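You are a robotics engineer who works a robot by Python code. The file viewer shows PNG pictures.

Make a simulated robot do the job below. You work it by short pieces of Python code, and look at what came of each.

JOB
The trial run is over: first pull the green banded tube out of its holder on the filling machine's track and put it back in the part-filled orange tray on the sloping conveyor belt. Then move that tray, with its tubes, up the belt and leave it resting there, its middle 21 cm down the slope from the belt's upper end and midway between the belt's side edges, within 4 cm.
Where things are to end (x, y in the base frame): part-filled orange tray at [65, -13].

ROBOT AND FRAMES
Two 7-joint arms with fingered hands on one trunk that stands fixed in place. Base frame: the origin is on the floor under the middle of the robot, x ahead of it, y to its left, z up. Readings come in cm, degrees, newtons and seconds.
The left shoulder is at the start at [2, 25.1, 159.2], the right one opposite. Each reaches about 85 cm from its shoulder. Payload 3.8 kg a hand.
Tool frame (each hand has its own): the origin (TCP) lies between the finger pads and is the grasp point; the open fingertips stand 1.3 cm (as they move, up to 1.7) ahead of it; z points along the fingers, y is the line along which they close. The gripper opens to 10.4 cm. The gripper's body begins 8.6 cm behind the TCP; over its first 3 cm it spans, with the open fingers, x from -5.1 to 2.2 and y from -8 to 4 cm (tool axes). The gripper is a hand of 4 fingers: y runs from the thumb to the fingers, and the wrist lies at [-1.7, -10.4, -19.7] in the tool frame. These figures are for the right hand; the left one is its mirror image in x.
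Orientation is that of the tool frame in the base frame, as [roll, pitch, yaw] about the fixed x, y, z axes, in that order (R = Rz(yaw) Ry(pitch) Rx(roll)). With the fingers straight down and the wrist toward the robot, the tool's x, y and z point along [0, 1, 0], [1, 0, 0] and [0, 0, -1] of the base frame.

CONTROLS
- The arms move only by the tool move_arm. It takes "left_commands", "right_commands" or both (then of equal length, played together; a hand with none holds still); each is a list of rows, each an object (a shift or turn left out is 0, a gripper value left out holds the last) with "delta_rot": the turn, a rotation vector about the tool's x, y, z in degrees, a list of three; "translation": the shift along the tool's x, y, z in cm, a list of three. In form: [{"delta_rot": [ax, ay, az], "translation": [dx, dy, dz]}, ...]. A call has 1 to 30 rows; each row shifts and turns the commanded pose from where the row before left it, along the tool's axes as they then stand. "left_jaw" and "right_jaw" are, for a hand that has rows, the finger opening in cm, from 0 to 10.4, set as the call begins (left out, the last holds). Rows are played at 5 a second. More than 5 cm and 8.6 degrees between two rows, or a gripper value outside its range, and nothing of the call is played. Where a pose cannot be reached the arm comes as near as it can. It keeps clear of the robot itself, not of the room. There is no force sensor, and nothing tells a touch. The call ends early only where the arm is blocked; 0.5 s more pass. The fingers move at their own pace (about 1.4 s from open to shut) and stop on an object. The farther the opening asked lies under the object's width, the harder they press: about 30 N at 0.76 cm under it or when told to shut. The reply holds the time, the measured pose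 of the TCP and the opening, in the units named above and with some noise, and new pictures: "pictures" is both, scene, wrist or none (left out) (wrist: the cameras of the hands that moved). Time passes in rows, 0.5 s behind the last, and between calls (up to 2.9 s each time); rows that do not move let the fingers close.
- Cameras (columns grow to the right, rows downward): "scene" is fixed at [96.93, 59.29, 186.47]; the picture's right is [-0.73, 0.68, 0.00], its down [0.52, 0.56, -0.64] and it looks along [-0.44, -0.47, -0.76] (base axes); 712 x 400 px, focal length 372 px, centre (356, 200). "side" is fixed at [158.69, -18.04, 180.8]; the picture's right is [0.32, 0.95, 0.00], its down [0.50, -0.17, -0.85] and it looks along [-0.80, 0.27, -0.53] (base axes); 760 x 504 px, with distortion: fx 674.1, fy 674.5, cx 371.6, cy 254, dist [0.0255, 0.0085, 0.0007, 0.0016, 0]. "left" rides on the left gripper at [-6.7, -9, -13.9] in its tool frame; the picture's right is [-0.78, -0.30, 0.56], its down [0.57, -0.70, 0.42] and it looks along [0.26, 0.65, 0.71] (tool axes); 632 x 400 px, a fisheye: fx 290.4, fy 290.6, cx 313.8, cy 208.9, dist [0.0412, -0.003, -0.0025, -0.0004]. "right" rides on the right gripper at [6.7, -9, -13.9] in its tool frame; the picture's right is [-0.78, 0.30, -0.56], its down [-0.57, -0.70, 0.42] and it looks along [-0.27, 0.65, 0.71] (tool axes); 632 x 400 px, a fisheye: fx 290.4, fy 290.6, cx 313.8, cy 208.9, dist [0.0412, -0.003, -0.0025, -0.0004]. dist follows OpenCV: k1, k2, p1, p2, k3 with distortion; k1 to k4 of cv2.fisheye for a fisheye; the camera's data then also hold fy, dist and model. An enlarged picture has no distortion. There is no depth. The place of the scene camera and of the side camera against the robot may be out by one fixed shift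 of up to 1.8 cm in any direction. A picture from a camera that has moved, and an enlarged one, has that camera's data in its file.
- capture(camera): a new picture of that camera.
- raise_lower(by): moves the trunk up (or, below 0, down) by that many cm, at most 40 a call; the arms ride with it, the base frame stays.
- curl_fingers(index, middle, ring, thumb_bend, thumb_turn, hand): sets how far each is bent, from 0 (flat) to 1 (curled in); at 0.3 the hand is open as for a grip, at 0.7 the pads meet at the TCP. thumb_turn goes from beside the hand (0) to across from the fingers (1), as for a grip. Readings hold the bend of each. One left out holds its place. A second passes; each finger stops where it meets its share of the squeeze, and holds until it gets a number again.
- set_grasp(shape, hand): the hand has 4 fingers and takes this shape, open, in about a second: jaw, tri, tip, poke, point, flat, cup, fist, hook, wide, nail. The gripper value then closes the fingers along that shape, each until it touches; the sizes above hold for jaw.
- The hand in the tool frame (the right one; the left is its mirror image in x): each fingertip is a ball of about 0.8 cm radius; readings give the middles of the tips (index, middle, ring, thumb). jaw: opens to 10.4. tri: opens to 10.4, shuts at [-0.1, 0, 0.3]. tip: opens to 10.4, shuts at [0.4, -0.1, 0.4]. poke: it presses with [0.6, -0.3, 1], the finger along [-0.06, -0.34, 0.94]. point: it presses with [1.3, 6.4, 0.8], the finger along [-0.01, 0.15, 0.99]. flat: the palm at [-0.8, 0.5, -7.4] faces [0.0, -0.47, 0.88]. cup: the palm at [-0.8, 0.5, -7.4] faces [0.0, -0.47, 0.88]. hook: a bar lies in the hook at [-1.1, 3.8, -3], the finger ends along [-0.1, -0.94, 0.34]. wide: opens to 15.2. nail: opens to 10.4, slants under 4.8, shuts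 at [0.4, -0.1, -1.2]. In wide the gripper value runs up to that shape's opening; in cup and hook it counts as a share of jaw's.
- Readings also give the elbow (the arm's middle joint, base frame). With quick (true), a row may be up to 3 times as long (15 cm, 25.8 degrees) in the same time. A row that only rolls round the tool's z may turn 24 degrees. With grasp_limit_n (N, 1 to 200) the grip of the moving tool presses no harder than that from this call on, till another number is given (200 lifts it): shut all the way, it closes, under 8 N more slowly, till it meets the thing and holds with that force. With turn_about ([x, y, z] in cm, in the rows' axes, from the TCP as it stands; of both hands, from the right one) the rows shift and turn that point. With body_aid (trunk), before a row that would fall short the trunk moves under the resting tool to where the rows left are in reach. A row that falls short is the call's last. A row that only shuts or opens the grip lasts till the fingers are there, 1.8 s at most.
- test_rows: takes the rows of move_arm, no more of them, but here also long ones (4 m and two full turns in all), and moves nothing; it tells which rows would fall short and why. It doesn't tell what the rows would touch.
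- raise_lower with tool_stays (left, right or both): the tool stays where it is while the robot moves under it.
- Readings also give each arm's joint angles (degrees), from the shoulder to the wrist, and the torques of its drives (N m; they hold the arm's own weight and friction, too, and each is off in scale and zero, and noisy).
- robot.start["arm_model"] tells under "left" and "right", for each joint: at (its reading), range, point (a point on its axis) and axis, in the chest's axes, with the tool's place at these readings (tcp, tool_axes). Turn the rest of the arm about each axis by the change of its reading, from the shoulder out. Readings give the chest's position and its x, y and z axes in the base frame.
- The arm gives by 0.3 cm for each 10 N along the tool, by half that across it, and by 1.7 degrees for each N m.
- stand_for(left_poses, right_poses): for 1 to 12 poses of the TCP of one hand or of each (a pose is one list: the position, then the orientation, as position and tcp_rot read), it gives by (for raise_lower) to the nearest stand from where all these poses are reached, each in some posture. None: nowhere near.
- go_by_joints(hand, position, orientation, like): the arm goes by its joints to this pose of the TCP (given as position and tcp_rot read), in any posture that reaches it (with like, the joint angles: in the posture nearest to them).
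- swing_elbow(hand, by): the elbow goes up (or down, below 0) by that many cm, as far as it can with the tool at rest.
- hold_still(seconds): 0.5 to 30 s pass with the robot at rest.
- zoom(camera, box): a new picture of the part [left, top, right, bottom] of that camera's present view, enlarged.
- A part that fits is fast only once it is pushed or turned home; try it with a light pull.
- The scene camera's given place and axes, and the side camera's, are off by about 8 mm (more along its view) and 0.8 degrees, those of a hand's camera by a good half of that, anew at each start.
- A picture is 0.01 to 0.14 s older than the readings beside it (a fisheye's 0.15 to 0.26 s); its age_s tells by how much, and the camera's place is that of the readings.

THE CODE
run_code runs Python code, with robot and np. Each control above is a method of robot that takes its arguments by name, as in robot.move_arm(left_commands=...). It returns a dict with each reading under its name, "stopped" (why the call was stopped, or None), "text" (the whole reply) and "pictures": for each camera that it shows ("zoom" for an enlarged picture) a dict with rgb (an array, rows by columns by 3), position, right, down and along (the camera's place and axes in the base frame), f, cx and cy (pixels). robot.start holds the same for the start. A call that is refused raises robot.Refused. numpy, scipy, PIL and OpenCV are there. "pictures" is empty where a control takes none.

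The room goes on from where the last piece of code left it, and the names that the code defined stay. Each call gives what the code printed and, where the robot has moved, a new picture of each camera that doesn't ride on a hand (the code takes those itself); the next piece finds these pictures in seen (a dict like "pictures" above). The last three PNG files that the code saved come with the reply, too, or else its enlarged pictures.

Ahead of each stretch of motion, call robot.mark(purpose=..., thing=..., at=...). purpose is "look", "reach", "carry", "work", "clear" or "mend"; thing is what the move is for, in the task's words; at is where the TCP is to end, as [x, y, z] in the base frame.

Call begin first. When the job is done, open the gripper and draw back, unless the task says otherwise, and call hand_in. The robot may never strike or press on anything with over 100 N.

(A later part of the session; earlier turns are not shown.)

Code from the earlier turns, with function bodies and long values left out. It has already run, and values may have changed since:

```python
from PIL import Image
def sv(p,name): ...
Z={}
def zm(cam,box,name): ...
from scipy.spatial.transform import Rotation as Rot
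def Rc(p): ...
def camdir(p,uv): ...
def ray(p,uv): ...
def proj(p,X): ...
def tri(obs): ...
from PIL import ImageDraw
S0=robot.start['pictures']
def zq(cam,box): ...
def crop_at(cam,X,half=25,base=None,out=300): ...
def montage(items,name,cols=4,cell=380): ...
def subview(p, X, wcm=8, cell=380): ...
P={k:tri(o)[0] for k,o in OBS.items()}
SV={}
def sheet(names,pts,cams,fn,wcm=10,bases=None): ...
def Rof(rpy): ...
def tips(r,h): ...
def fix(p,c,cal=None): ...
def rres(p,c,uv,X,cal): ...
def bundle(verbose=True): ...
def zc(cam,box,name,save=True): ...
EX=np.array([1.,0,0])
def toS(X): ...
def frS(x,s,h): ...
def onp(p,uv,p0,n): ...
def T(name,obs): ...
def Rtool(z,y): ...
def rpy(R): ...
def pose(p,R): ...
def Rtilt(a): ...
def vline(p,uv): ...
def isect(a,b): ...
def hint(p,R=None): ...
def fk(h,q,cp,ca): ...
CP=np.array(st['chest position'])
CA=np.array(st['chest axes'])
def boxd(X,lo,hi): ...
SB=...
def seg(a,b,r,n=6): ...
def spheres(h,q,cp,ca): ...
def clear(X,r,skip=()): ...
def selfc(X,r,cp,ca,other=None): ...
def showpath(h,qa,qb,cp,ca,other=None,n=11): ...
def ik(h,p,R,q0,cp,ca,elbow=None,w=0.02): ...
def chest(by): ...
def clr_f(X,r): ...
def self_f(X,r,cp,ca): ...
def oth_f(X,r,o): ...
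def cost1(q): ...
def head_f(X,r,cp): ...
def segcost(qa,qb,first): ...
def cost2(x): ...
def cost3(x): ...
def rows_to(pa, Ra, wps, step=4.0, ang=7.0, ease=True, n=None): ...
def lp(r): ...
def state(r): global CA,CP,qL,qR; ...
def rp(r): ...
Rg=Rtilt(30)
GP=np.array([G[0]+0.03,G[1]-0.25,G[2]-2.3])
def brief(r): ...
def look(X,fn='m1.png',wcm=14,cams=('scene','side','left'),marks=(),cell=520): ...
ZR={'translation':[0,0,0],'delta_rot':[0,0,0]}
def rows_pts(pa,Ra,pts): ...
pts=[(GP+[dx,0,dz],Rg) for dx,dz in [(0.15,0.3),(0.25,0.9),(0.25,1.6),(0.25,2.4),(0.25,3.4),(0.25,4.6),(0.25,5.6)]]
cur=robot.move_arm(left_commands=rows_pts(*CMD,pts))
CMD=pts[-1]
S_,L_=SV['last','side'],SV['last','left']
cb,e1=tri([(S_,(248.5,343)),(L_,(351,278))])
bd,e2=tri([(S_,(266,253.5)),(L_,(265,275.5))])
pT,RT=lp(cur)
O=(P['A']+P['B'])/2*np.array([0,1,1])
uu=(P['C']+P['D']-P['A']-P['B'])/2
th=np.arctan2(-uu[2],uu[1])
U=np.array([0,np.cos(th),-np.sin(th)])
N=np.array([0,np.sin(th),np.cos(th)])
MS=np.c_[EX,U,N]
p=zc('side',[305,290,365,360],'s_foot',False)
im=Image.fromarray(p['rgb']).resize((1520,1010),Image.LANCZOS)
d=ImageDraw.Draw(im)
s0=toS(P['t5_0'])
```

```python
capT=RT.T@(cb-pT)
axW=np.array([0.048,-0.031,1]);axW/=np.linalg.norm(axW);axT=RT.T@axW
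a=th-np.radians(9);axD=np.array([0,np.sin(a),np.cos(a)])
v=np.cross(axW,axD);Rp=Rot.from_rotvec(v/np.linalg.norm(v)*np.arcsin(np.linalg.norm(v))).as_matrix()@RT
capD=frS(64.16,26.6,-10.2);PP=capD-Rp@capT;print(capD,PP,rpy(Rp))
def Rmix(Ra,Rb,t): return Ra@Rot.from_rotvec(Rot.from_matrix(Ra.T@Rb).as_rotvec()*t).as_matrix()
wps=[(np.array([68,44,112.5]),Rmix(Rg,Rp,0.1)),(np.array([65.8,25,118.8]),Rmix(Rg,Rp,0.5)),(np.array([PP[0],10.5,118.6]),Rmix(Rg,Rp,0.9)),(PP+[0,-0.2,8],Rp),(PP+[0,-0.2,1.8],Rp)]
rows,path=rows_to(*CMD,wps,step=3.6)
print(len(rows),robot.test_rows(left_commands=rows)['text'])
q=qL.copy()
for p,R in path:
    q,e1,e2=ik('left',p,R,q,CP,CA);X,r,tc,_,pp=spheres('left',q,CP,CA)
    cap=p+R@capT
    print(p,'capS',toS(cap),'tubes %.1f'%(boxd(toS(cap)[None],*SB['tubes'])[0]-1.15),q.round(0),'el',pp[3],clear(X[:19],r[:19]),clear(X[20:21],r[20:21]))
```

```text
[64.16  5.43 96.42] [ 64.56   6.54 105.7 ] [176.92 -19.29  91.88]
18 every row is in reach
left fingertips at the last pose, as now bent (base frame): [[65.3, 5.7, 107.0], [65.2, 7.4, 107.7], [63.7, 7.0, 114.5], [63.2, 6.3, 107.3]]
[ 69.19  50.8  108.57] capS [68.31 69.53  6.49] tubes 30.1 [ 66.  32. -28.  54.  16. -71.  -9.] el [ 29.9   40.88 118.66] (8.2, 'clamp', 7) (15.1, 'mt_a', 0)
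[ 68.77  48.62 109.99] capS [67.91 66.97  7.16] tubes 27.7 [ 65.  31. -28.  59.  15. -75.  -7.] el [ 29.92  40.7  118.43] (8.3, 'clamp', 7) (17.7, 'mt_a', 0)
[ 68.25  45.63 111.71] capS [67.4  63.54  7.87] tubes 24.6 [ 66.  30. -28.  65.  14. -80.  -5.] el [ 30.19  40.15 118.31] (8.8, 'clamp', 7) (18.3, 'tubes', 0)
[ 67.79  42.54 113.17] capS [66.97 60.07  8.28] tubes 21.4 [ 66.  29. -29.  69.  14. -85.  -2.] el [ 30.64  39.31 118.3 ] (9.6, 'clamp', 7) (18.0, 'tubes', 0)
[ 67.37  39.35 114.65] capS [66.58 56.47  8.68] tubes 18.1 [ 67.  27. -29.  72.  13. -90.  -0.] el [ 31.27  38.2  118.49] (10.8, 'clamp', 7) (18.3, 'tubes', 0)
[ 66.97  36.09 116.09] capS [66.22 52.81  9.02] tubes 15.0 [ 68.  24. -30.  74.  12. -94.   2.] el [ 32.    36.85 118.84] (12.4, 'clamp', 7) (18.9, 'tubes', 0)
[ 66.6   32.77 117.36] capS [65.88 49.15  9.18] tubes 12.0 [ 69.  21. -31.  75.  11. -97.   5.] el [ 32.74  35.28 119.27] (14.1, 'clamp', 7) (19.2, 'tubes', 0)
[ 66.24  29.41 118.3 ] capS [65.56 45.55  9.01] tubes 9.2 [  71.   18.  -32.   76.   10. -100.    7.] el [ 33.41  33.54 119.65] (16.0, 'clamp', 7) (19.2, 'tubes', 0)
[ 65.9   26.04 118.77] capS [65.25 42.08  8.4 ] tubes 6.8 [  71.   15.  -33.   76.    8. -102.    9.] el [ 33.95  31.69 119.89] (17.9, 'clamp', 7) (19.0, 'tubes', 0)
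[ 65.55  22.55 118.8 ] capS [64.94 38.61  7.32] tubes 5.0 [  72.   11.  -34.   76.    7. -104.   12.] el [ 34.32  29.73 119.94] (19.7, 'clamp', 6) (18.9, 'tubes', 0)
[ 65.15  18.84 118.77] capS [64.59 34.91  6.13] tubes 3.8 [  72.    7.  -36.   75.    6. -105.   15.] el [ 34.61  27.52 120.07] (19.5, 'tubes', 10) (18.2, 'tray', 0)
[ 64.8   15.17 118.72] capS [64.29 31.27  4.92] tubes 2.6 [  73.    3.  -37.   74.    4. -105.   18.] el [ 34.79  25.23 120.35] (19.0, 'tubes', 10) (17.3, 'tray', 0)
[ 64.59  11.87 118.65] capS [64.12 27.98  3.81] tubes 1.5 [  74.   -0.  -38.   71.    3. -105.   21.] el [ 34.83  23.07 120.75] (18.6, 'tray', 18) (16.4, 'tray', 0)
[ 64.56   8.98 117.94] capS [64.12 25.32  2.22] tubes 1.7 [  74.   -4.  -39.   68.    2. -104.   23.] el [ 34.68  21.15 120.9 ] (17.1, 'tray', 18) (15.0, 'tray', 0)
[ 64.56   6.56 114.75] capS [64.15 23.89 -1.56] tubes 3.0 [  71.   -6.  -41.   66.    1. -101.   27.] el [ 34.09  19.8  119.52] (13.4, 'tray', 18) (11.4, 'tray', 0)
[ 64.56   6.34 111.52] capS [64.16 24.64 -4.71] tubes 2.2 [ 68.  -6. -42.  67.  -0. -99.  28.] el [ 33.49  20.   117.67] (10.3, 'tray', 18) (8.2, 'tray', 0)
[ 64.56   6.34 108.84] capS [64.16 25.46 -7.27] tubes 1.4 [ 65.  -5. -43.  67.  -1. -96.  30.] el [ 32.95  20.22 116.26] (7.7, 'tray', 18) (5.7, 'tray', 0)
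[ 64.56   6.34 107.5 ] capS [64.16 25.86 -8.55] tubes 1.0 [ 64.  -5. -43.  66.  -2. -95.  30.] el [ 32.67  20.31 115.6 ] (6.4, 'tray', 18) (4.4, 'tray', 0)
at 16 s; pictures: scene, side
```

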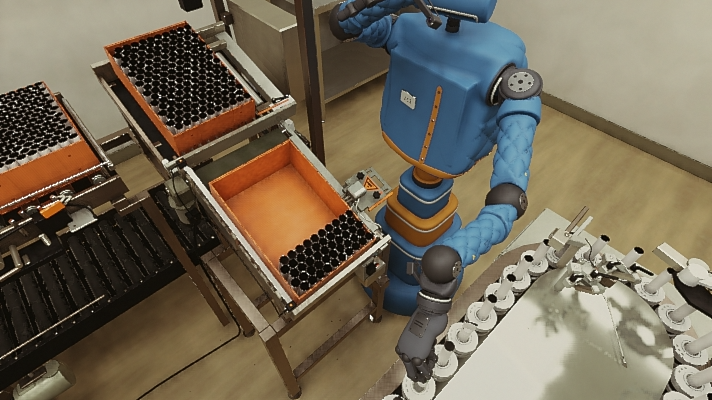

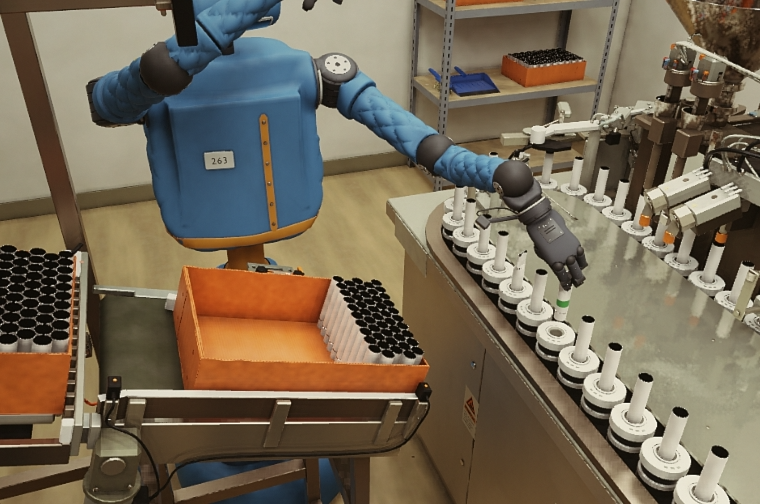

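```python
wps=[(np.array([68,44,112.5]),Rmix(Rg,Rp,0.1)),(np.array([65.8,25,118.9]),Rmix(Rg,Rp,0.5)),(np.array([PP[0],9.6,118.9]),Rmix(Rg,Rp,0.9)),(PP+[0,-0.5,8],Rp),(PP+[0,-0.2,1.8],Rp)]
rows,path=rows_to(*CMD,wps,step=3.3)
robot.mark(purpose='carry',thing='green banded tube',at=[float(v) for v in PP])
cur=robot.move_arm(left_commands=rows);CMD=path[-1];state(cur);brief(cur);print(CMD[0],rpy(CMD[1]))
pT,RT=lp(cur)
look(pT-[0,0.5,4.5],wcm=18,marks=[pT+RT@capT,capD],cams=('scene','side','left'))
```

```text
None t 20.9 L [64.69, 6.35, 107.57] [176.6, -19.3, 91.8] w 0.31 el [33.9, 23.04, 117.99] tips [[-0.65, 0.65, 0.33], [1.07, 0.65, 0.41], [2.97, -0.36, -6.39], [0.02, -1.34, 0.2]] tq [17.55, -2.85, 2.7, 1.96, -0.46, 0.52, 0.16] | R [53.56, 10.44, 162.02] el [30.51, -14.05, 143.35] chest [2.03, 0.01, 129.26]
[ 64.56   6.34 107.5 ] [176.92 -19.29  91.88]
at 21 s; pictures: scene, side, m1.png
```

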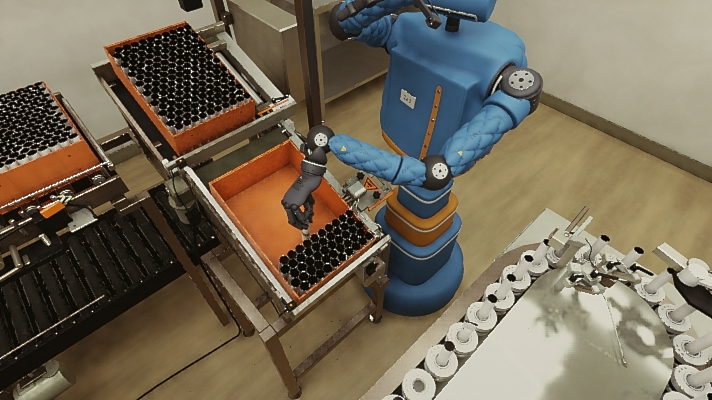

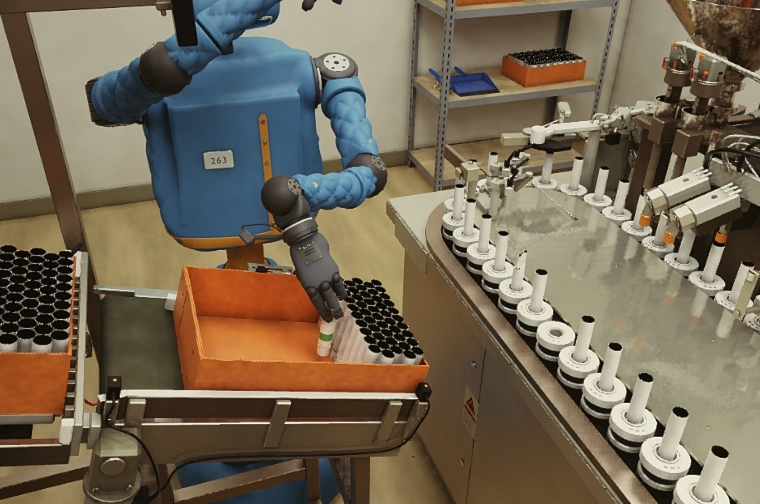

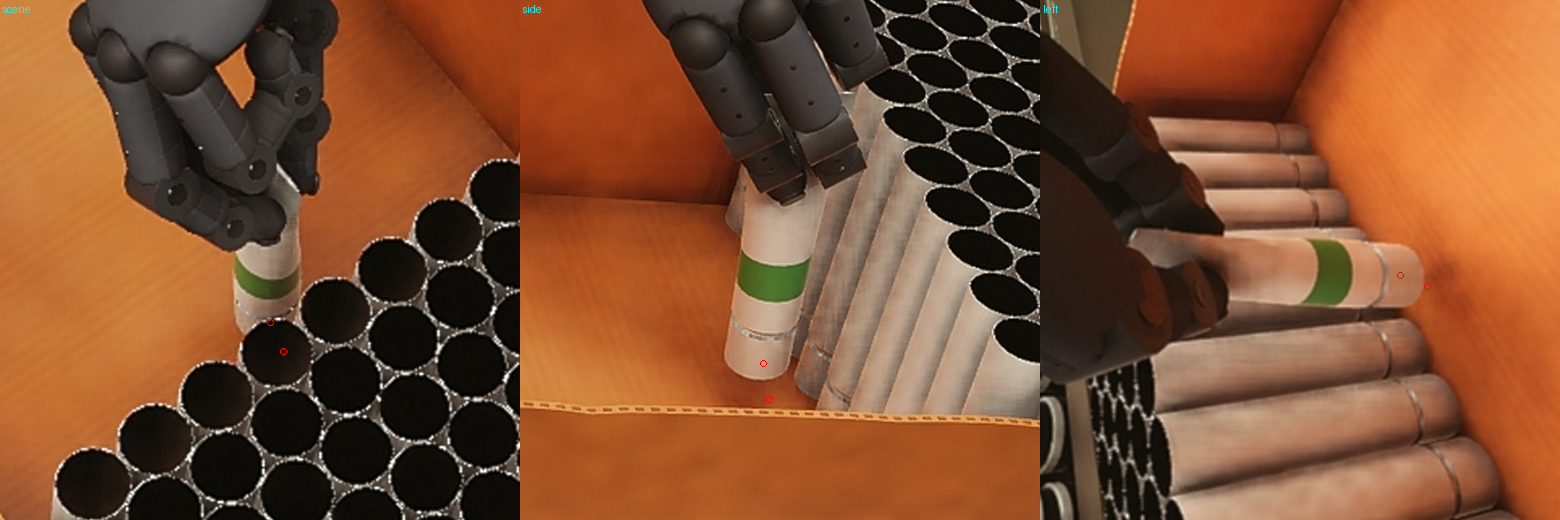

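```python
S_,L_,C_=SV['last','side'],SV['last','left'],SV['last','scene']
cb,e1=tri([(S_,(236,360)),(L_,(368,274))]);bd,e2=tri([(S_,(254,270)),(L_,(282,272.5)),(C_,(267,264))])
print(cb,toS(cb),e1,bd,toS(bd),e2,(bd-cb)/np.linalg.norm(bd-cb),'tool',RT.T@(cb-pT))
ax=(bd-cb)/np.linalg.norm(bd-cb)
items=[]
for c,q in (('side',S_),('left',L_)):
    im=Image.fromarray(q['rgb']).resize((780,780),Image.LANCZOS);d=ImageDraw.Draw(im)
    e1_=np.cross(ax,[1,0,0]);e1_/=np.linalg.norm(e1_);e2_=np.cross(ax,e1_)
    ring=lambda c0,u,v,r:[tuple(x) for x in (proj(q,[c0+r*(np.cos(a)*u+np.sin(a)*v) for a in np.linspace(0,2*np.pi,40)])+0.5)*1.5-0.5]
    d.line(ring(cb,e1_,e2_,1.1),fill=(0,255,255))
    for i in range(4,10): d.line(ring(frS(53.29+2.42*i,29.16,-10.35),EX,U,1.1),fill=(0,255,0))
    items.append((c,im))
montage(items,'ov.png',2,780)
```

```text
[64.17  4.97 98.36] [64.17 25.57 -8.49] [0.04 0.04] [ 64.28   5.72 102.33] [64.28 25.08 -4.48] [0.02 0.07 0.08] [0.03 0.19 0.98] tool [-4.33 -1.05  8.2 ]
at 21 s; pictures: ov.png
```

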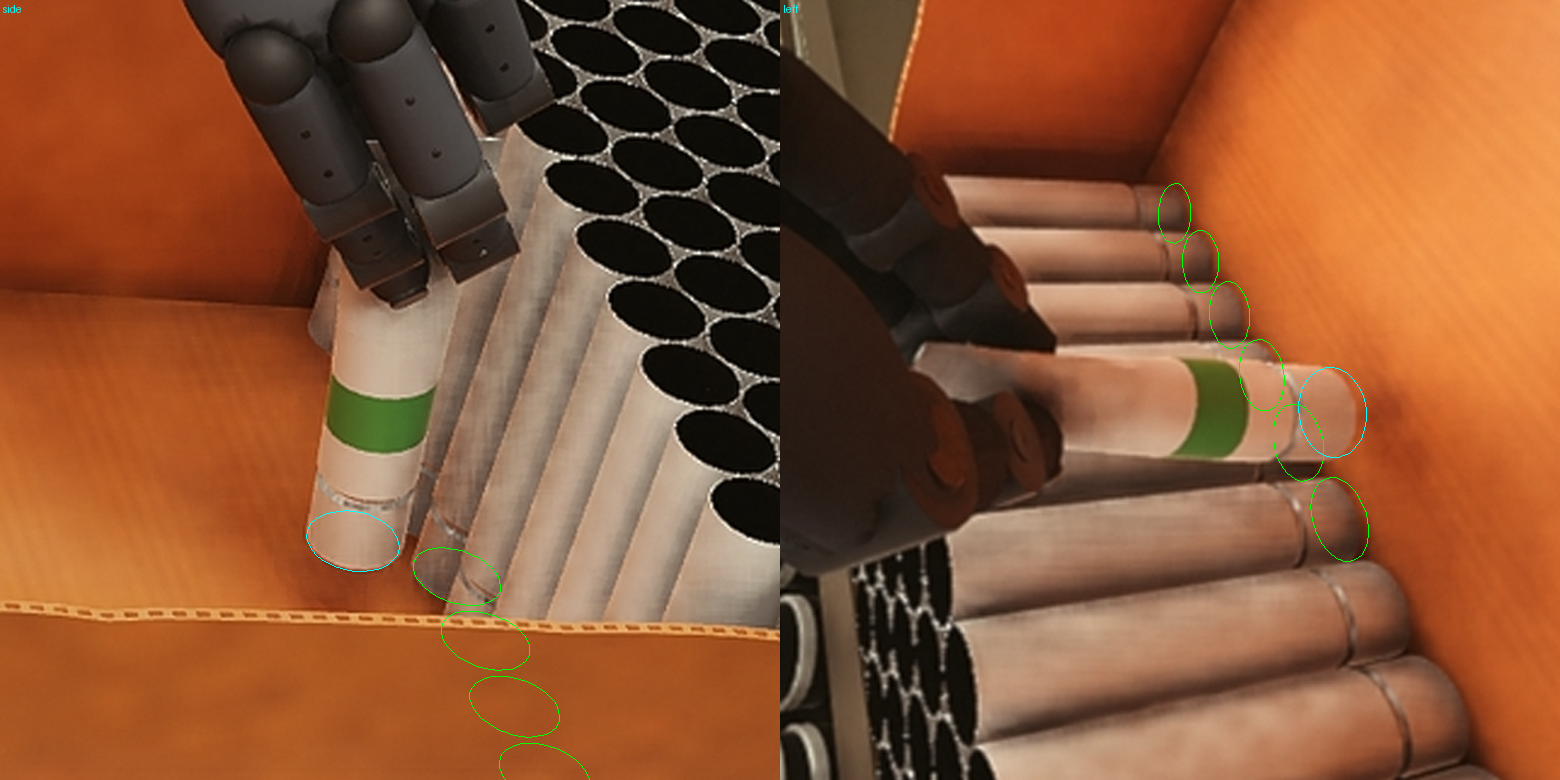

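```python
dl=1.08*U-1.75*N
pts=[(CMD[0]+dl*t,CMD[1]) for t in (0.35,0.7,0.9,1.0)]
cur=robot.move_arm(left_commands=rows_pts(*CMD,pts));CMD=pts[-1];brief(cur)
robot.mark(purpose='clear',thing='green banded tube',at=[float(v) for v in CMD[0]+[0,0,6]])
cur=robot.move_arm(left_commands=[ZR],left_jaw=3.0);state(cur);brief(cur)
look(capD+[0,1,5],wcm=18)
```

```text
None t 22.1 L [64.72, 6.88, 105.39] [176.6, -19.3, 91.8] w 0.31 el [33.64, 23.38, 117.09] tips [[-0.65, 0.65, 0.33], [1.07, 0.65, 0.41], [2.97, -0.36, -6.39], [0.02, -1.34, 0.2]] tq [17.61, -3.3, 2.75, 2.59, -0.52, 0.33, 0.11] | R [53.55, 10.43, 162.02] el [30.51, -14.05, 143.35] chest [2.02, 0.01, 129.26]
None t 23.5 L [64.64, 6.71, 105.62] [176.6, -19.3, 91.8] w 2.85 el [33.64, 23.38, 117.09] tips [[-0.85, 2.28, 0.44], [1.14, 2.29, 0.41], [3.1, -0.71, -5.45], [0.01, -2.33, 0.25]] tq [16.65, -3.4, 2.54, 2.18, -0.51, 0.42, 0.18] | R [53.55, 10.44, 162.02] el [30.51, -14.05, 143.35] chest [2.02, 0.01, 129.26]
at 26 s; pictures: scene, side, m1.png
```

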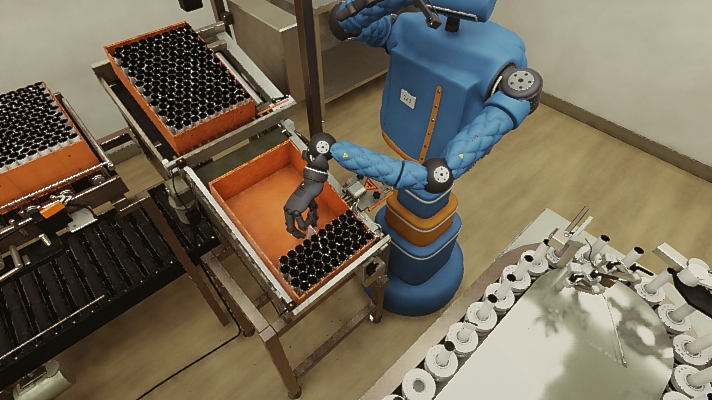

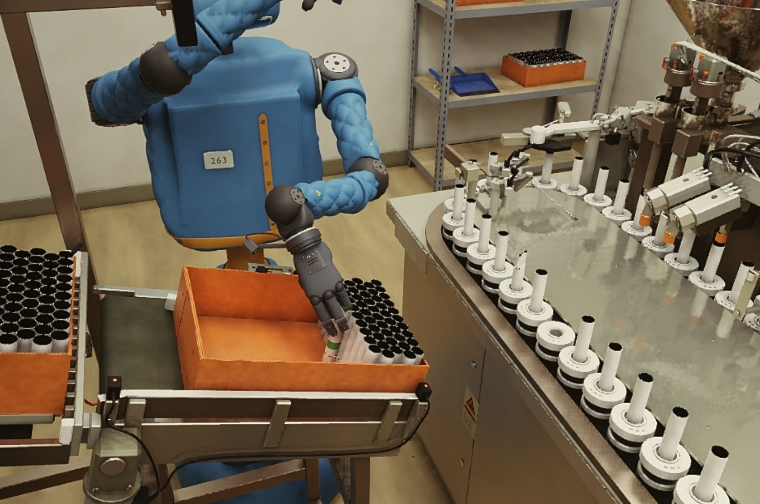

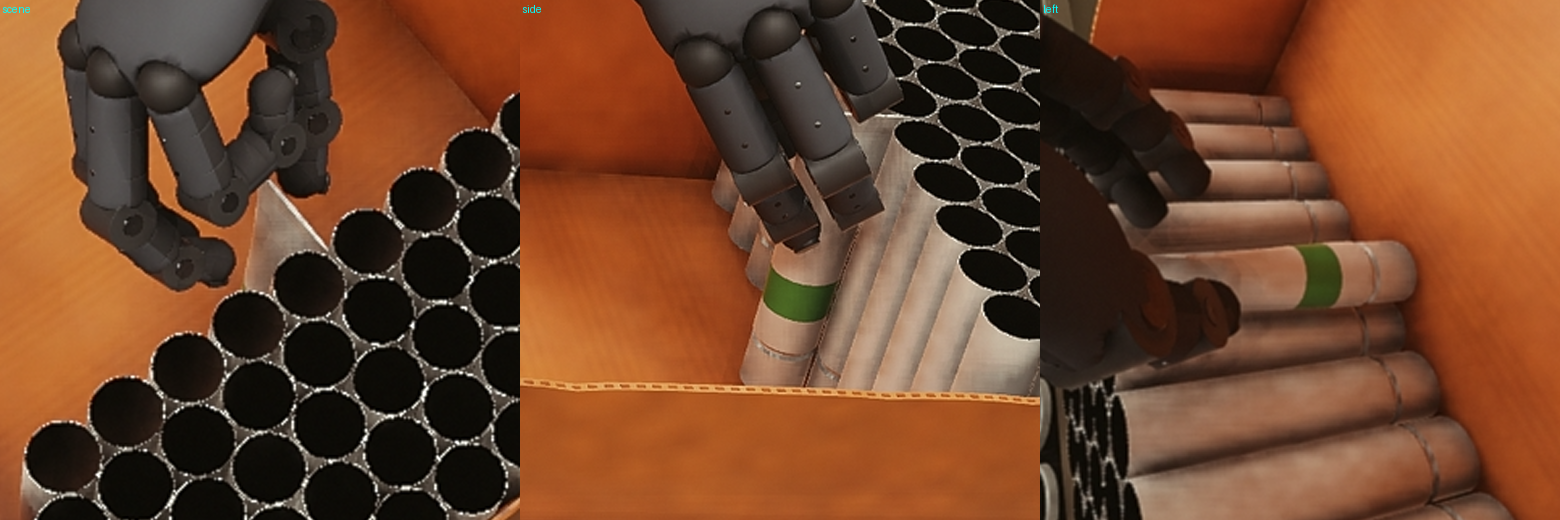

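```python
Z['r_upF']=None
zc('side',[80,275,150,335],'s_e');zc('scene',[262,105,310,145],'c_e');zc('side',[85,370,150,450],'s_e2');zc('scene',[160,145,215,185],'c_e2')
montage([(k,Image.fromarray(Z[k]['rgb'])) for k in ['s_e','c_e','s_e2','c_e2']],'m2.png',2,760)
import os
for k in ['s_e','c_e','s_e2','c_e2']: os.remove(k+'.png')
```

```text
at 32 s; pictures: m2.png
```

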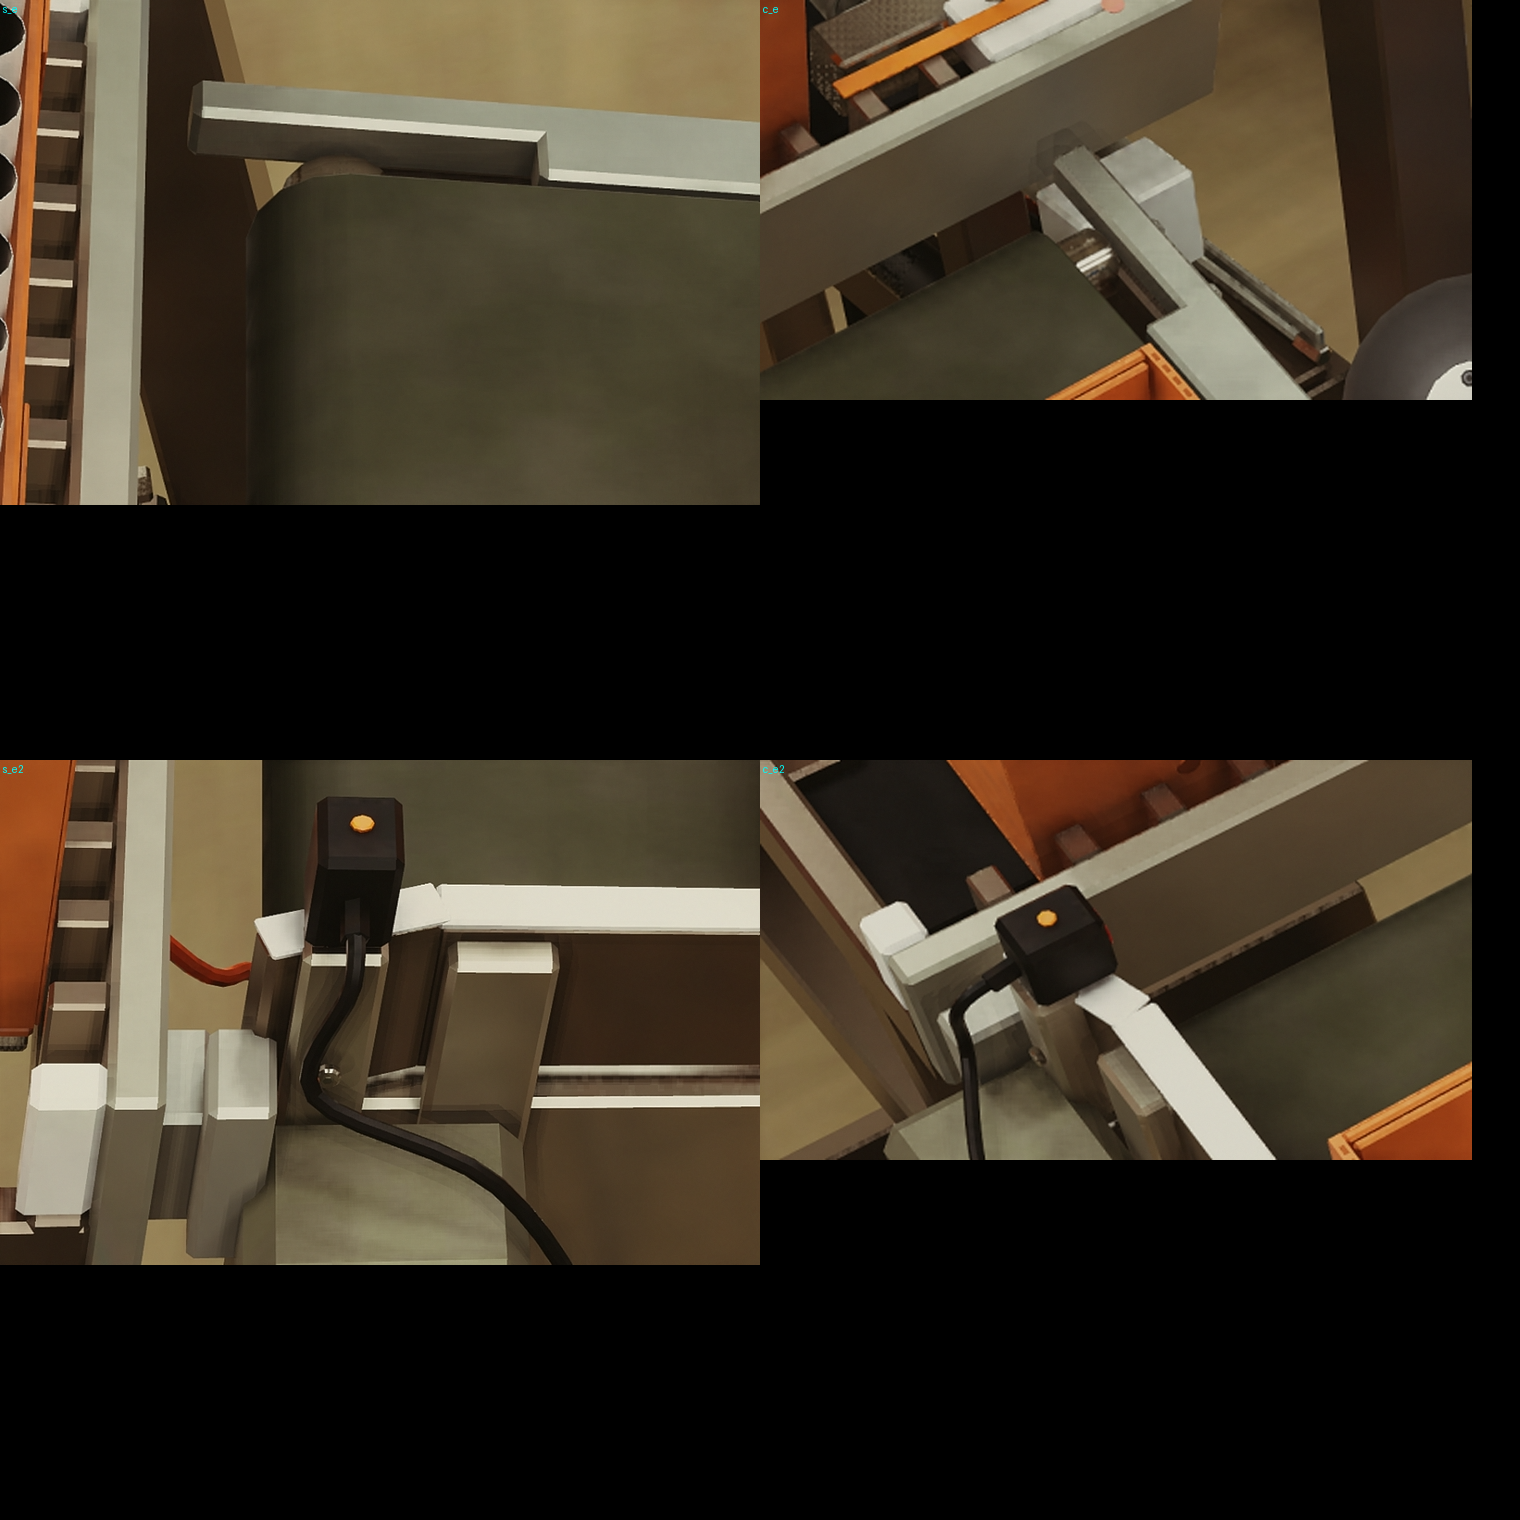

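```python
for uv in [(758,200),(540,185),(350,174),(300,181),(262,208),(247,240)]: print(uv,toS(onp('s_e',uv,[46.7,0,0],EX)))
T('bar',[('s_e2',(163,345)),('c_e2',(150,217))])
T('led2',[('s_e2',(362,64)),('c_e2',(286,158))])
T('railfar',[('s_e2',(441,125)),('c_e2',(397,245))])
print('belt near edge scene',toS(onp('c_e',(370,325),frS(0,0,-10.8),N)))
print('belt far edge',[toS(onp(fix(robot.start['pictures']['right'],'right'),uv,frS(0,0,-10.8),N)) for uv in [(272,241),(312,259)]])
# push pose
a=np.radians(-45);Rq0=Rtilt(-45)
tipI=np.array([-1.12,4.7,0.35]);tipT=np.array([0.02,-4.8,0.2])
dd=Rq0@(tipI-tipT);yaw=np.arctan2(dd@U,dd@EX)
for sg in (1,-1):
    Rq=Rot.from_rotvec(N*yaw*sg).as_matrix()@Rq0
    if abs((Rq@(tipI-tipT))@U)<0.05: break
print(np.degrees(yaw),rpy(Rq),(Rq@tipI)@MS,(Rq@tipT)@MS)
mid=Rq@(tipI+tipT)/2
SW=39.05
contact=frS(64.7,SW+0.85,-3.2)-mid
print('contact',contact,toS(contact))
def fing(p,R,w):
    h=w/2+0.8
    pts=[([-1.1,h,0.35],1.0),([1.06,h,0.4],1.0),([0,-h,0.25],1.0),([-1.2,h+1.3,-0.3],1.2),([1.1,h+1.3,-0.3],1.2),([0,-h-0.8,-1.5],1.2),([-1.3,h+1.5,-3],1.3),([3.3,3.5,-1.8],1.3),([0,-h-0.5,-5],1.8)]
    return np.array([p+R@np.array(v) for v,r in pts]),np.array([r for v,r in pts])
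wps=[(CMD[0]+[0,-0.6,3.2],Rmix(CMD[1],Rq,0.03)),(np.array([64.6,9.5,112.3]),Rmix(CMD[1],Rq,0.22)),(np.array([64.6,20,110]),Rmix(CMD[1],Rq,0.68)),(contact+3.2*U+4*N,Rmix(CMD[1],Rq,0.93)),(contact+1.5*U,Rq)]
rows,path=rows_to(*CMD,wps,step=3.0,ang=6.5)
print(len(rows),robot.test_rows(left_commands=rows)['text'])
q=qL.copy()
for p,R in path:
    q,e1,e2=ik('left',p,R,q,CP,CA);X,r,tc,_,pp=spheres('left',q,CP,CA)
    print(p,toS(p),clear(*fing(p,R,8)),q.round(0),'el',pp[3],clear(X[:19],r[:19]),clear(X[20:21],r[20:21]))
```

```text
(758, 200) [ 46.7   -1.91 -10.7 ]
(540, 185) [ 46.7   -6.59 -10.71]
(350, 174) [ 46.7  -10.55 -10.78]
(300, 181) [ 46.7  -11.54 -11.05]
(262, 208) [ 46.7  -12.22 -11.82]
(247, 240) [ 46.7  -12.42 -12.69]
bar [ 82.87 -33.64 111.25] S [ 82.87 -15.13  -7.94] [0.15 0.15]
led2 [ 79.67 -28.74 115.06] S [ 79.67 -11.62  -2.83] [0.05 0.05]
railfar [ 78.2  -27.62 111.55] S [78.2  -9.49 -5.83] [0.02 0.02]
belt near edge scene [ 46.65  -6.8  -10.8 ]
belt far edge [array([ 78.45,  -1.02, -10.8 ]), array([ 78.45, -10.83, -10.8 ])]
-6.4961503266919305 [-177.22   44.86   98.15] [ 4.8  -0.62  0.2 ] [-4.76 -0.62 -0.19]
contact [64.68 20.81 98.85] [64.68 40.52 -3.21]
15 every row is in reach
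left fingertips at the last pose, as now bent (base frame): [[67.2, 21.5, 98.7], [67.0, 22.9, 97.2], [63.5, 28.0, 100.1], [62.4, 21.7, 98.2]]
[ 64.56   6.49 106.56] [64.56 24.53 -0.21] (-1.9, 'tray', 0) [ 68.   1. -56.  67.  11. -93.  39.] el [ 33.71  22.96 117.65] (5.7, 'tray', 18) (3.7, 'tray', 0)
[ 64.56   6.24 108.55] [64.56 23.69  1.6 ] (-0.1, 'tray', 0) [ 70.   1. -54.  67.  12. -95.  39.] el [ 34.02  22.91 118.52] (7.6, 'tray', 18) (5.8, 'tray', 0)
[ 64.58   7.25 110.87] [64.58 23.94  4.12] (2.5, 'tray', 0) [ 70.   3. -50.  71.  15. -95.  39.] el [ 34.17  24.61 118.73] (10.6, 'tray', 18) (9.6, 'tray', 0)
[ 64.6    9.3  112.28] [64.6  25.47  6.09] (4.1, 'tubes', 2) [ 69.   7. -45.  76.  19. -95.  39.] el [ 33.94  27.01 118.26] (12.9, 'tubes', 18) (12.9, 'tray', 0)
[ 64.6   11.26 112.21] [64.6  27.35  6.61] (4.0, 'tubes', 2) [ 66.  11. -41.  80.  22. -93.  39.] el [ 33.24  29.22 117.04] (12.9, 'tubes', 18) (14.6, 'tray', 0)
[ 64.6   13.48 111.91] [64.6  29.57  7.  ] (4.3, 'tubes', 2) [ 63.  14. -36.  83.  26. -91.  39.] el [ 32.28  31.4  115.75] (13.2, 'tubes', 18) (16.0, 'tray', 0)
[ 64.6   15.8  111.42] [64.6  31.92  7.24] (4.6, 'tubes', 2) [ 60.  18. -31.  84.  30. -88.  38.] el [ 31.12  33.39 114.48] (13.5, 'tubes', 18) (16.6, 'tubes', 0)
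[ 64.6   18.01 110.78] [64.6  34.22  7.31] (4.7, 'tubes', 2) [ 56.  20. -26.  85.  35. -85.  37.] el [ 29.86  35.06 113.28] (12.1, 'clamp', 7) (17.0, 'tubes', 0)
[ 64.6   19.94 110.03] [64.6  36.29  7.17] (4.6, 'tubes', 2) [ 53.  22. -22.  85.  40. -81.  35.] el [ 28.62  36.32 112.17] (10.6, 'clamp', 7) (17.5, 'tubes', 0)
[ 64.61  21.81 108.47] [64.61 38.54  6.26] (3.7, 'tubes', 2) [ 50.  24. -18.  83.  44. -78.  33.] el [ 27.34  37.28 111.04] (9.5, 'clamp', 7) (17.0, 'tubes', 0)
[ 64.65  23.65 105.85] [64.65 41.09  4.32] (2.4, 'tubes', 2) [ 46.  25. -14.  80.  48. -73.  29.] el [ 25.9   37.92 109.71] (8.5, 'mt_a', 7) (15.4, 'tubes', 0)
[ 64.68  24.88 103.01] [64.68 43.12  1.99] (2.8, 'tray', 2) [ 42.  25. -11.  76.  52. -68.  24.] el [ 24.75  38.02 108.52] (8.0, 'mt_a', 7) (13.4, 'tubes', 0)
[ 64.68  24.75 100.68] [64.68 43.71 -0.27] (3.0, 'tray', 2) [ 40.  24.  -9.  73.  55. -65.  21.] el [ 24.08  37.5  107.56] (8.2, 'mt_a', 7) (11.6, 'tubes', 0)
[64.68 23.2  99.11] [64.68 42.71 -2.24] (2.0, 'tray', 2) [ 39.  22.  -9.  72.  56. -63.  20.] el [ 23.77  36.52 106.75] (7.7, 'tubes', 18) (9.6, 'tubes', 0)
[64.68 22.24 98.4 ] [64.68 42.02 -3.21] (1.3, 'tray', 2) [ 38.  21.  -9.  71.  56. -61.  20.] el [ 23.65  35.96 106.36] (6.7, 'tubes', 18) (8.5, 'tubes', 0)
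at 36 s; pictures: scene, side
```

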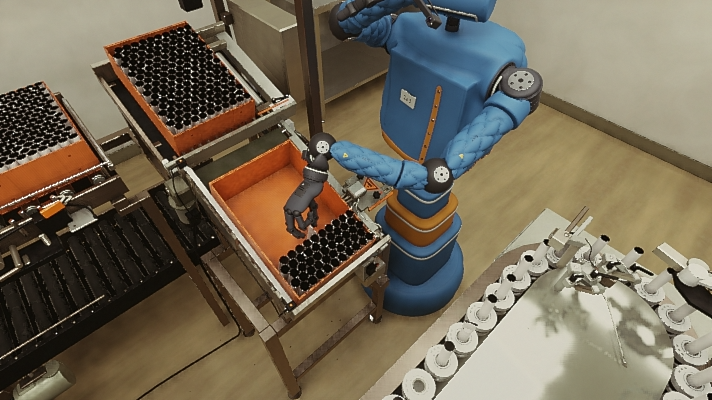

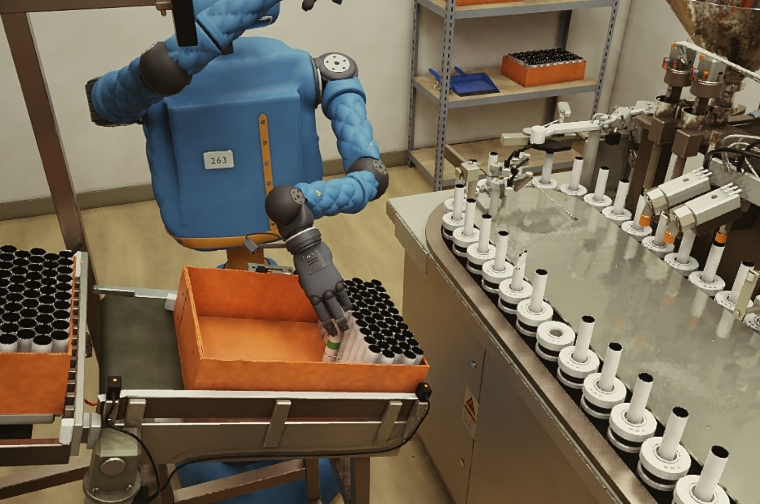

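```python
def worst_elbow(p,R):
    S=fk('left',qL,CP,CA)[2][1];W=p+R@np.array([1.7,-10.5,-19.6]);d=W-S;L=np.linalg.norm(d);d/=L
    a_=(32.35**2+L*L-29.9**2)/(2*L);rad=np.sqrt(32.35**2-a_**2)
    e1=np.array([0,0,-1.]);e1-=d*(e1@d);e1/=np.linalg.norm(e1);e2=np.cross(d,e1)
    if e2[1]<0:e2=-e2
    out=[]
    for s in np.radians(np.arange(0,121,15)):
        E=S+a_*d+rad*(np.cos(s)*e1+np.sin(s)*e2)
        sp=seg(S,E,5.3,8)+seg(E,W,4.7,8)
        out.append(clear(np.array([a for a,b in sp]),np.array([b for a,b in sp]))[0])
    return out
for p,R in path[5:]: print(p,worst_elbow(p,R))
```

```text
[ 64.6   13.48 111.91] [11.2, 14.3, 16.3, 15.3, 14.3, 15.4, 18.3, 20.2, 20.2]
[ 64.6   15.8  111.42] [11.7, 15.4, 15.3, 12.3, 11.2, 12.7, 16.1, 20.3, 20.5]
[ 64.6   18.01 110.78] [12.5, 15.8, 12.8, 9.5, 8.5, 10.3, 14.0, 18.6, 20.6]
[ 64.6   19.94 110.03] [13.4, 14.5, 10.8, 7.3, 6.3, 8.3, 12.3, 17.0, 20.2]
[ 64.61  21.81 108.47] [14.2, 12.9, 9.3, 5.7, 4.5, 6.6, 10.6, 15.3, 19.4]
[ 64.65  23.65 105.85] [14.8, 11.6, 8.1, 4.6, 3.0, 4.7, 8.5, 13.0, 17.6]
[ 64.68  24.88 103.01] [13.7, 10.8, 7.3, 4.4, 2.2, 3.2, 6.6, 10.8, 14.1]
[ 64.68  24.75 100.68] [11.4, 10.8, 7.3, 4.7, 2.2, 2.4, 5.2, 9.0, 11.4]
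[64.68 23.2  99.11] [11.2, 11.1, 7.8, 5.4, 2.8, 2.4, 4.7, 8.3, 11.2]
[64.68 22.24 98.4 ] [11.4, 11.4, 8.1, 5.7, 3.2, 2.5, 4.5, 8.0, 11.4]
at 36 s; pictures: none, as the robot has not moved
```

```python
robot.mark(purpose='reach',thing='part-filled orange tray',at=[float(v) for v in contact])
cur=robot.move_arm(left_commands=rows,left_jaw=8.0);CMD=path[-1];state(cur);brief(cur);print(CMD[0],rpy(CMD[1]))
print([toS(t) for t in tips(cur,'left')])
look(frS(64.7,37,-2),wcm=24)
```

```text
None t 39.4 L [64.74, 22.26, 98.53] [-177.2, 45.0, 97.8] w 7.98 el [23.68, 36.18, 106.11] tips [[-1.12, 4.83, 0.42], [1.18, 4.73, 0.44], [2.96, -0.68, -5.42], [-0.03, -4.84, 0.31]] tq [14.06, 2.07, 1.32, 4.28, 0.76, 0.85, 0.12] | R [53.59, 10.5, 162.04] el [30.51, -14.05, 143.35] chest [2.14, 0.15, 129.02]
[64.68 22.24 98.4 ] [-177.22   44.86   98.15]
[array([69.67, 41.33, -2.94]), array([69.35, 43.34, -4.02]), array([63.52, 47.02,  0.37]), array([59.95, 41.31, -3.33])]
at 42 s; pictures: scene, side, m1.png
```

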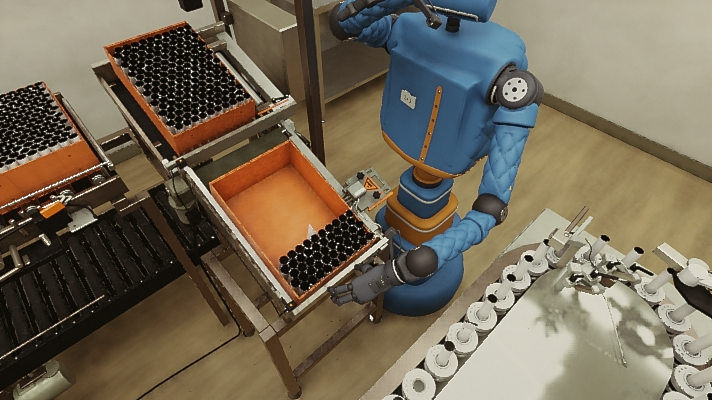

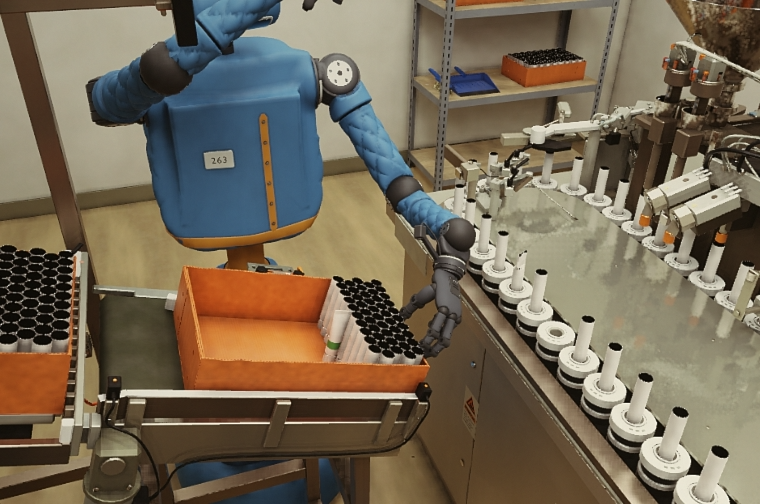

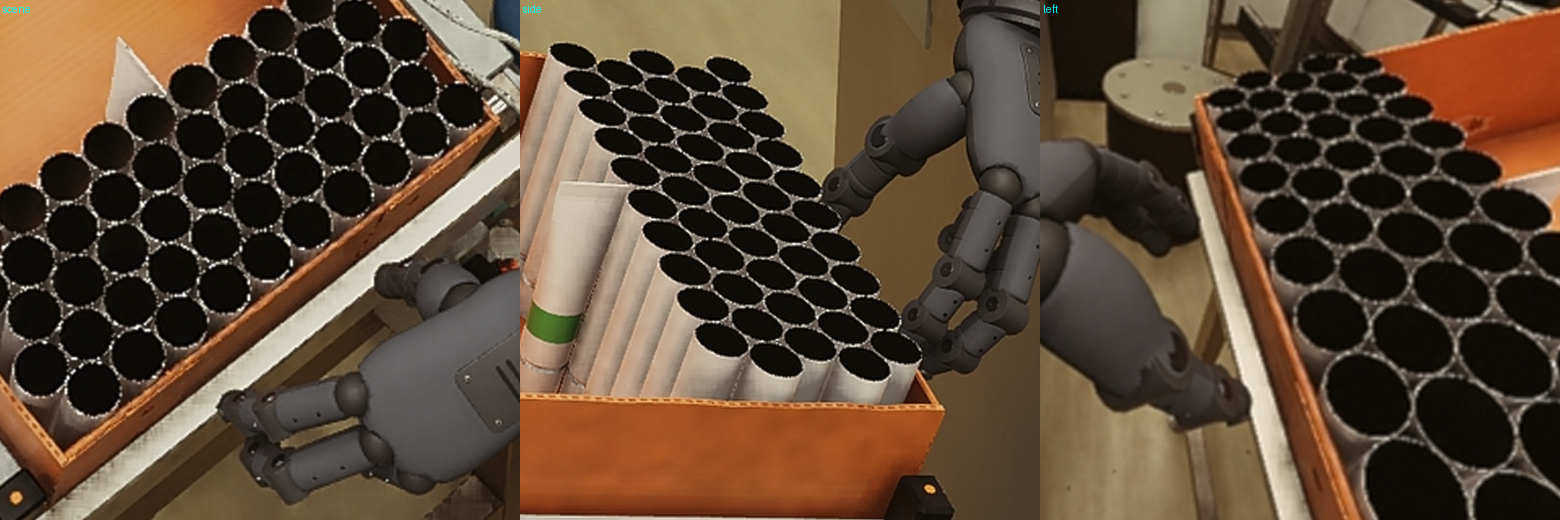

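```python
PUSH0=CMD[0].copy()
robot.mark(purpose='work',thing='part-filled orange tray',at=[float(v) for v in PUSH0-13.4*U])
pts=[(PUSH0-d*U,Rq) for d in (0.6,1.2,1.7,2.2,2.7,3.0)]
cur=robot.move_arm(left_commands=rows_pts(*CMD,pts));CMD=pts[-1];state(cur);brief(cur);print(CMD[0],[toS(t) for t in tips(cur,'left')])
def corners(shift,fn='m2.png',names='ABC',wcm=8):
    items=[]
    for c in ('scene','side'):
        for n in names:
            X=P[n]-shift*U
            p=fix(crop_at(c,X,half=28,base=fix(S0[c],c)),c);q=subview(p,X,wcm,380);SV[n+'n',c]=q
            im=Image.fromarray(q['rgb']);d=ImageDraw.Draw(im);d.ellipse([187,187,193,193],outline=(0,255,255))
            items.append((n+' '+c,im))
    montage(items,fn,len(names))
corners(1.4)
```

```text
None t 44.6 L [64.88, 19.75, 99.28] [-177.5, 44.8, 97.8] w 8.1 el [23.99, 35.41, 106.22] tips [[-1.12, 4.66, 0.43], [1.18, 4.73, 0.44], [2.96, -0.68, -5.42], [0.03, -4.9, 0.29]] tq [14.61, -1.65, -0.15, 5.74, 1.5, 0.98, 0.28] | R [53.6, 10.53, 162.04] el [30.42, -14.19, 143.09] chest [2.08, 0.38, 129.15]
[64.68 19.38 99.31] [array([69.64, 38.7 , -2.98]), array([69.49, 40.73, -4.04]), array([63.64, 44.38,  0.34]), array([60.02, 38.73, -3.41])]
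at 46 s; pictures: scene, side, m2.png
```

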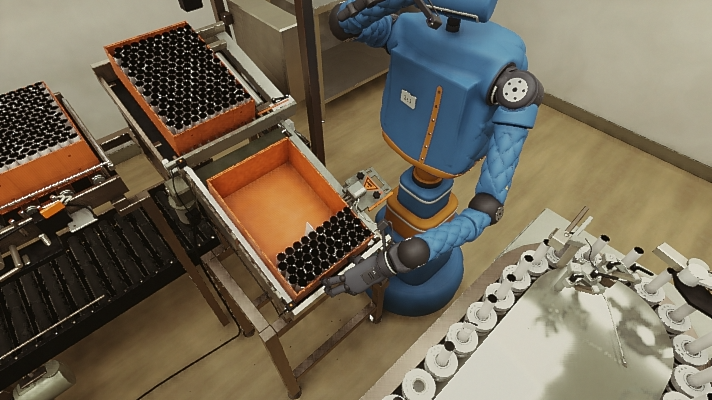

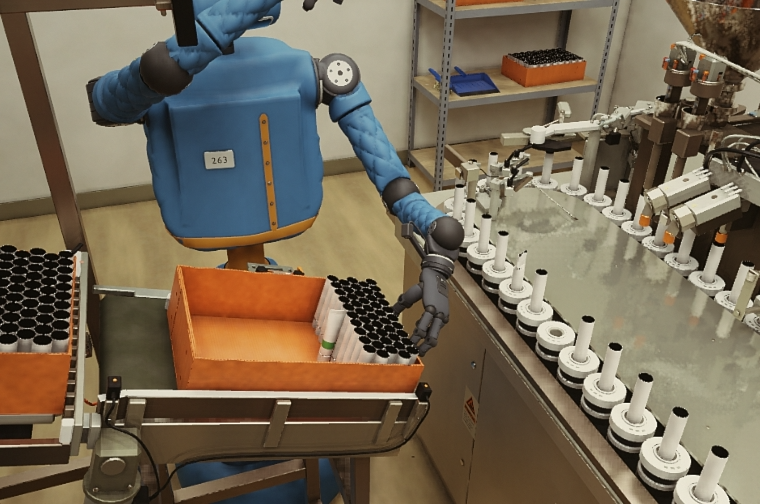

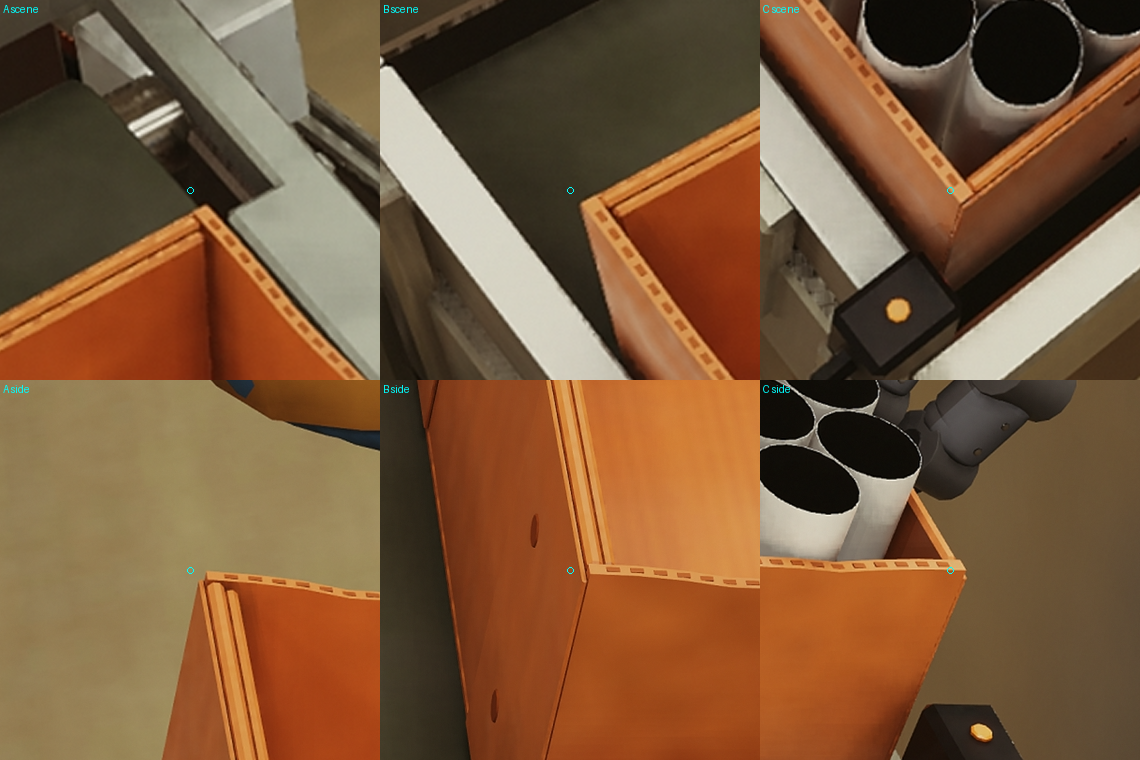

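```python
ds=3.0+np.cumsum([0.4,0.9,1.2,1.3,1.3,1.3,1.3,1.2,0.9,0.55,0.3]);print(ds[-1])
pts=[(PUSH0-d*U,Rq) for d in ds]
rows=rows_pts(*CMD,pts);t=robot.test_rows(left_commands=rows)['text'];print(t)
if 'every row' in t:
    cur=robot.move_arm(left_commands=rows);CMD=pts[-1];state(cur);brief(cur);print(CMD[0],[toS(t) for t in tips(cur,'left')])
    corners(11.7)
```

```text
13.65
every row is in reach
left fingertips at the last pose, as now bent (base frame): [[69.6, 8.7, 102.9], [69.4, 10.2, 101.3], [63.4, 15.0, 104.3], [59.9, 8.5, 102.5]]
None t 48.8 L [64.72, 9.48, 102.36] [-177.4, 44.8, 97.9] w 7.61 el [25.42, 31.42, 106.16] tips [[-1.09, 4.61, 0.46], [1.08, 4.55, 0.42], [2.97, -0.59, -5.87], [0.12, -4.48, 0.27]] tq [15.96, -3.8, 0.34, 5.25, 1.29, 1.43, 0.2] | R [53.57, 10.54, 162.06] el [30.48, -14.05, 143.18] chest [2.06, 0.27, 129.05]
[ 64.68   9.24 102.54] [array([69.43, 27.99, -3.21]), array([69.16, 29.92, -4.17]), array([63.54, 33.88,  0.55]), array([60.27, 28.14, -3.61])]
at 49 s; pictures: scene, side, m2.png
```

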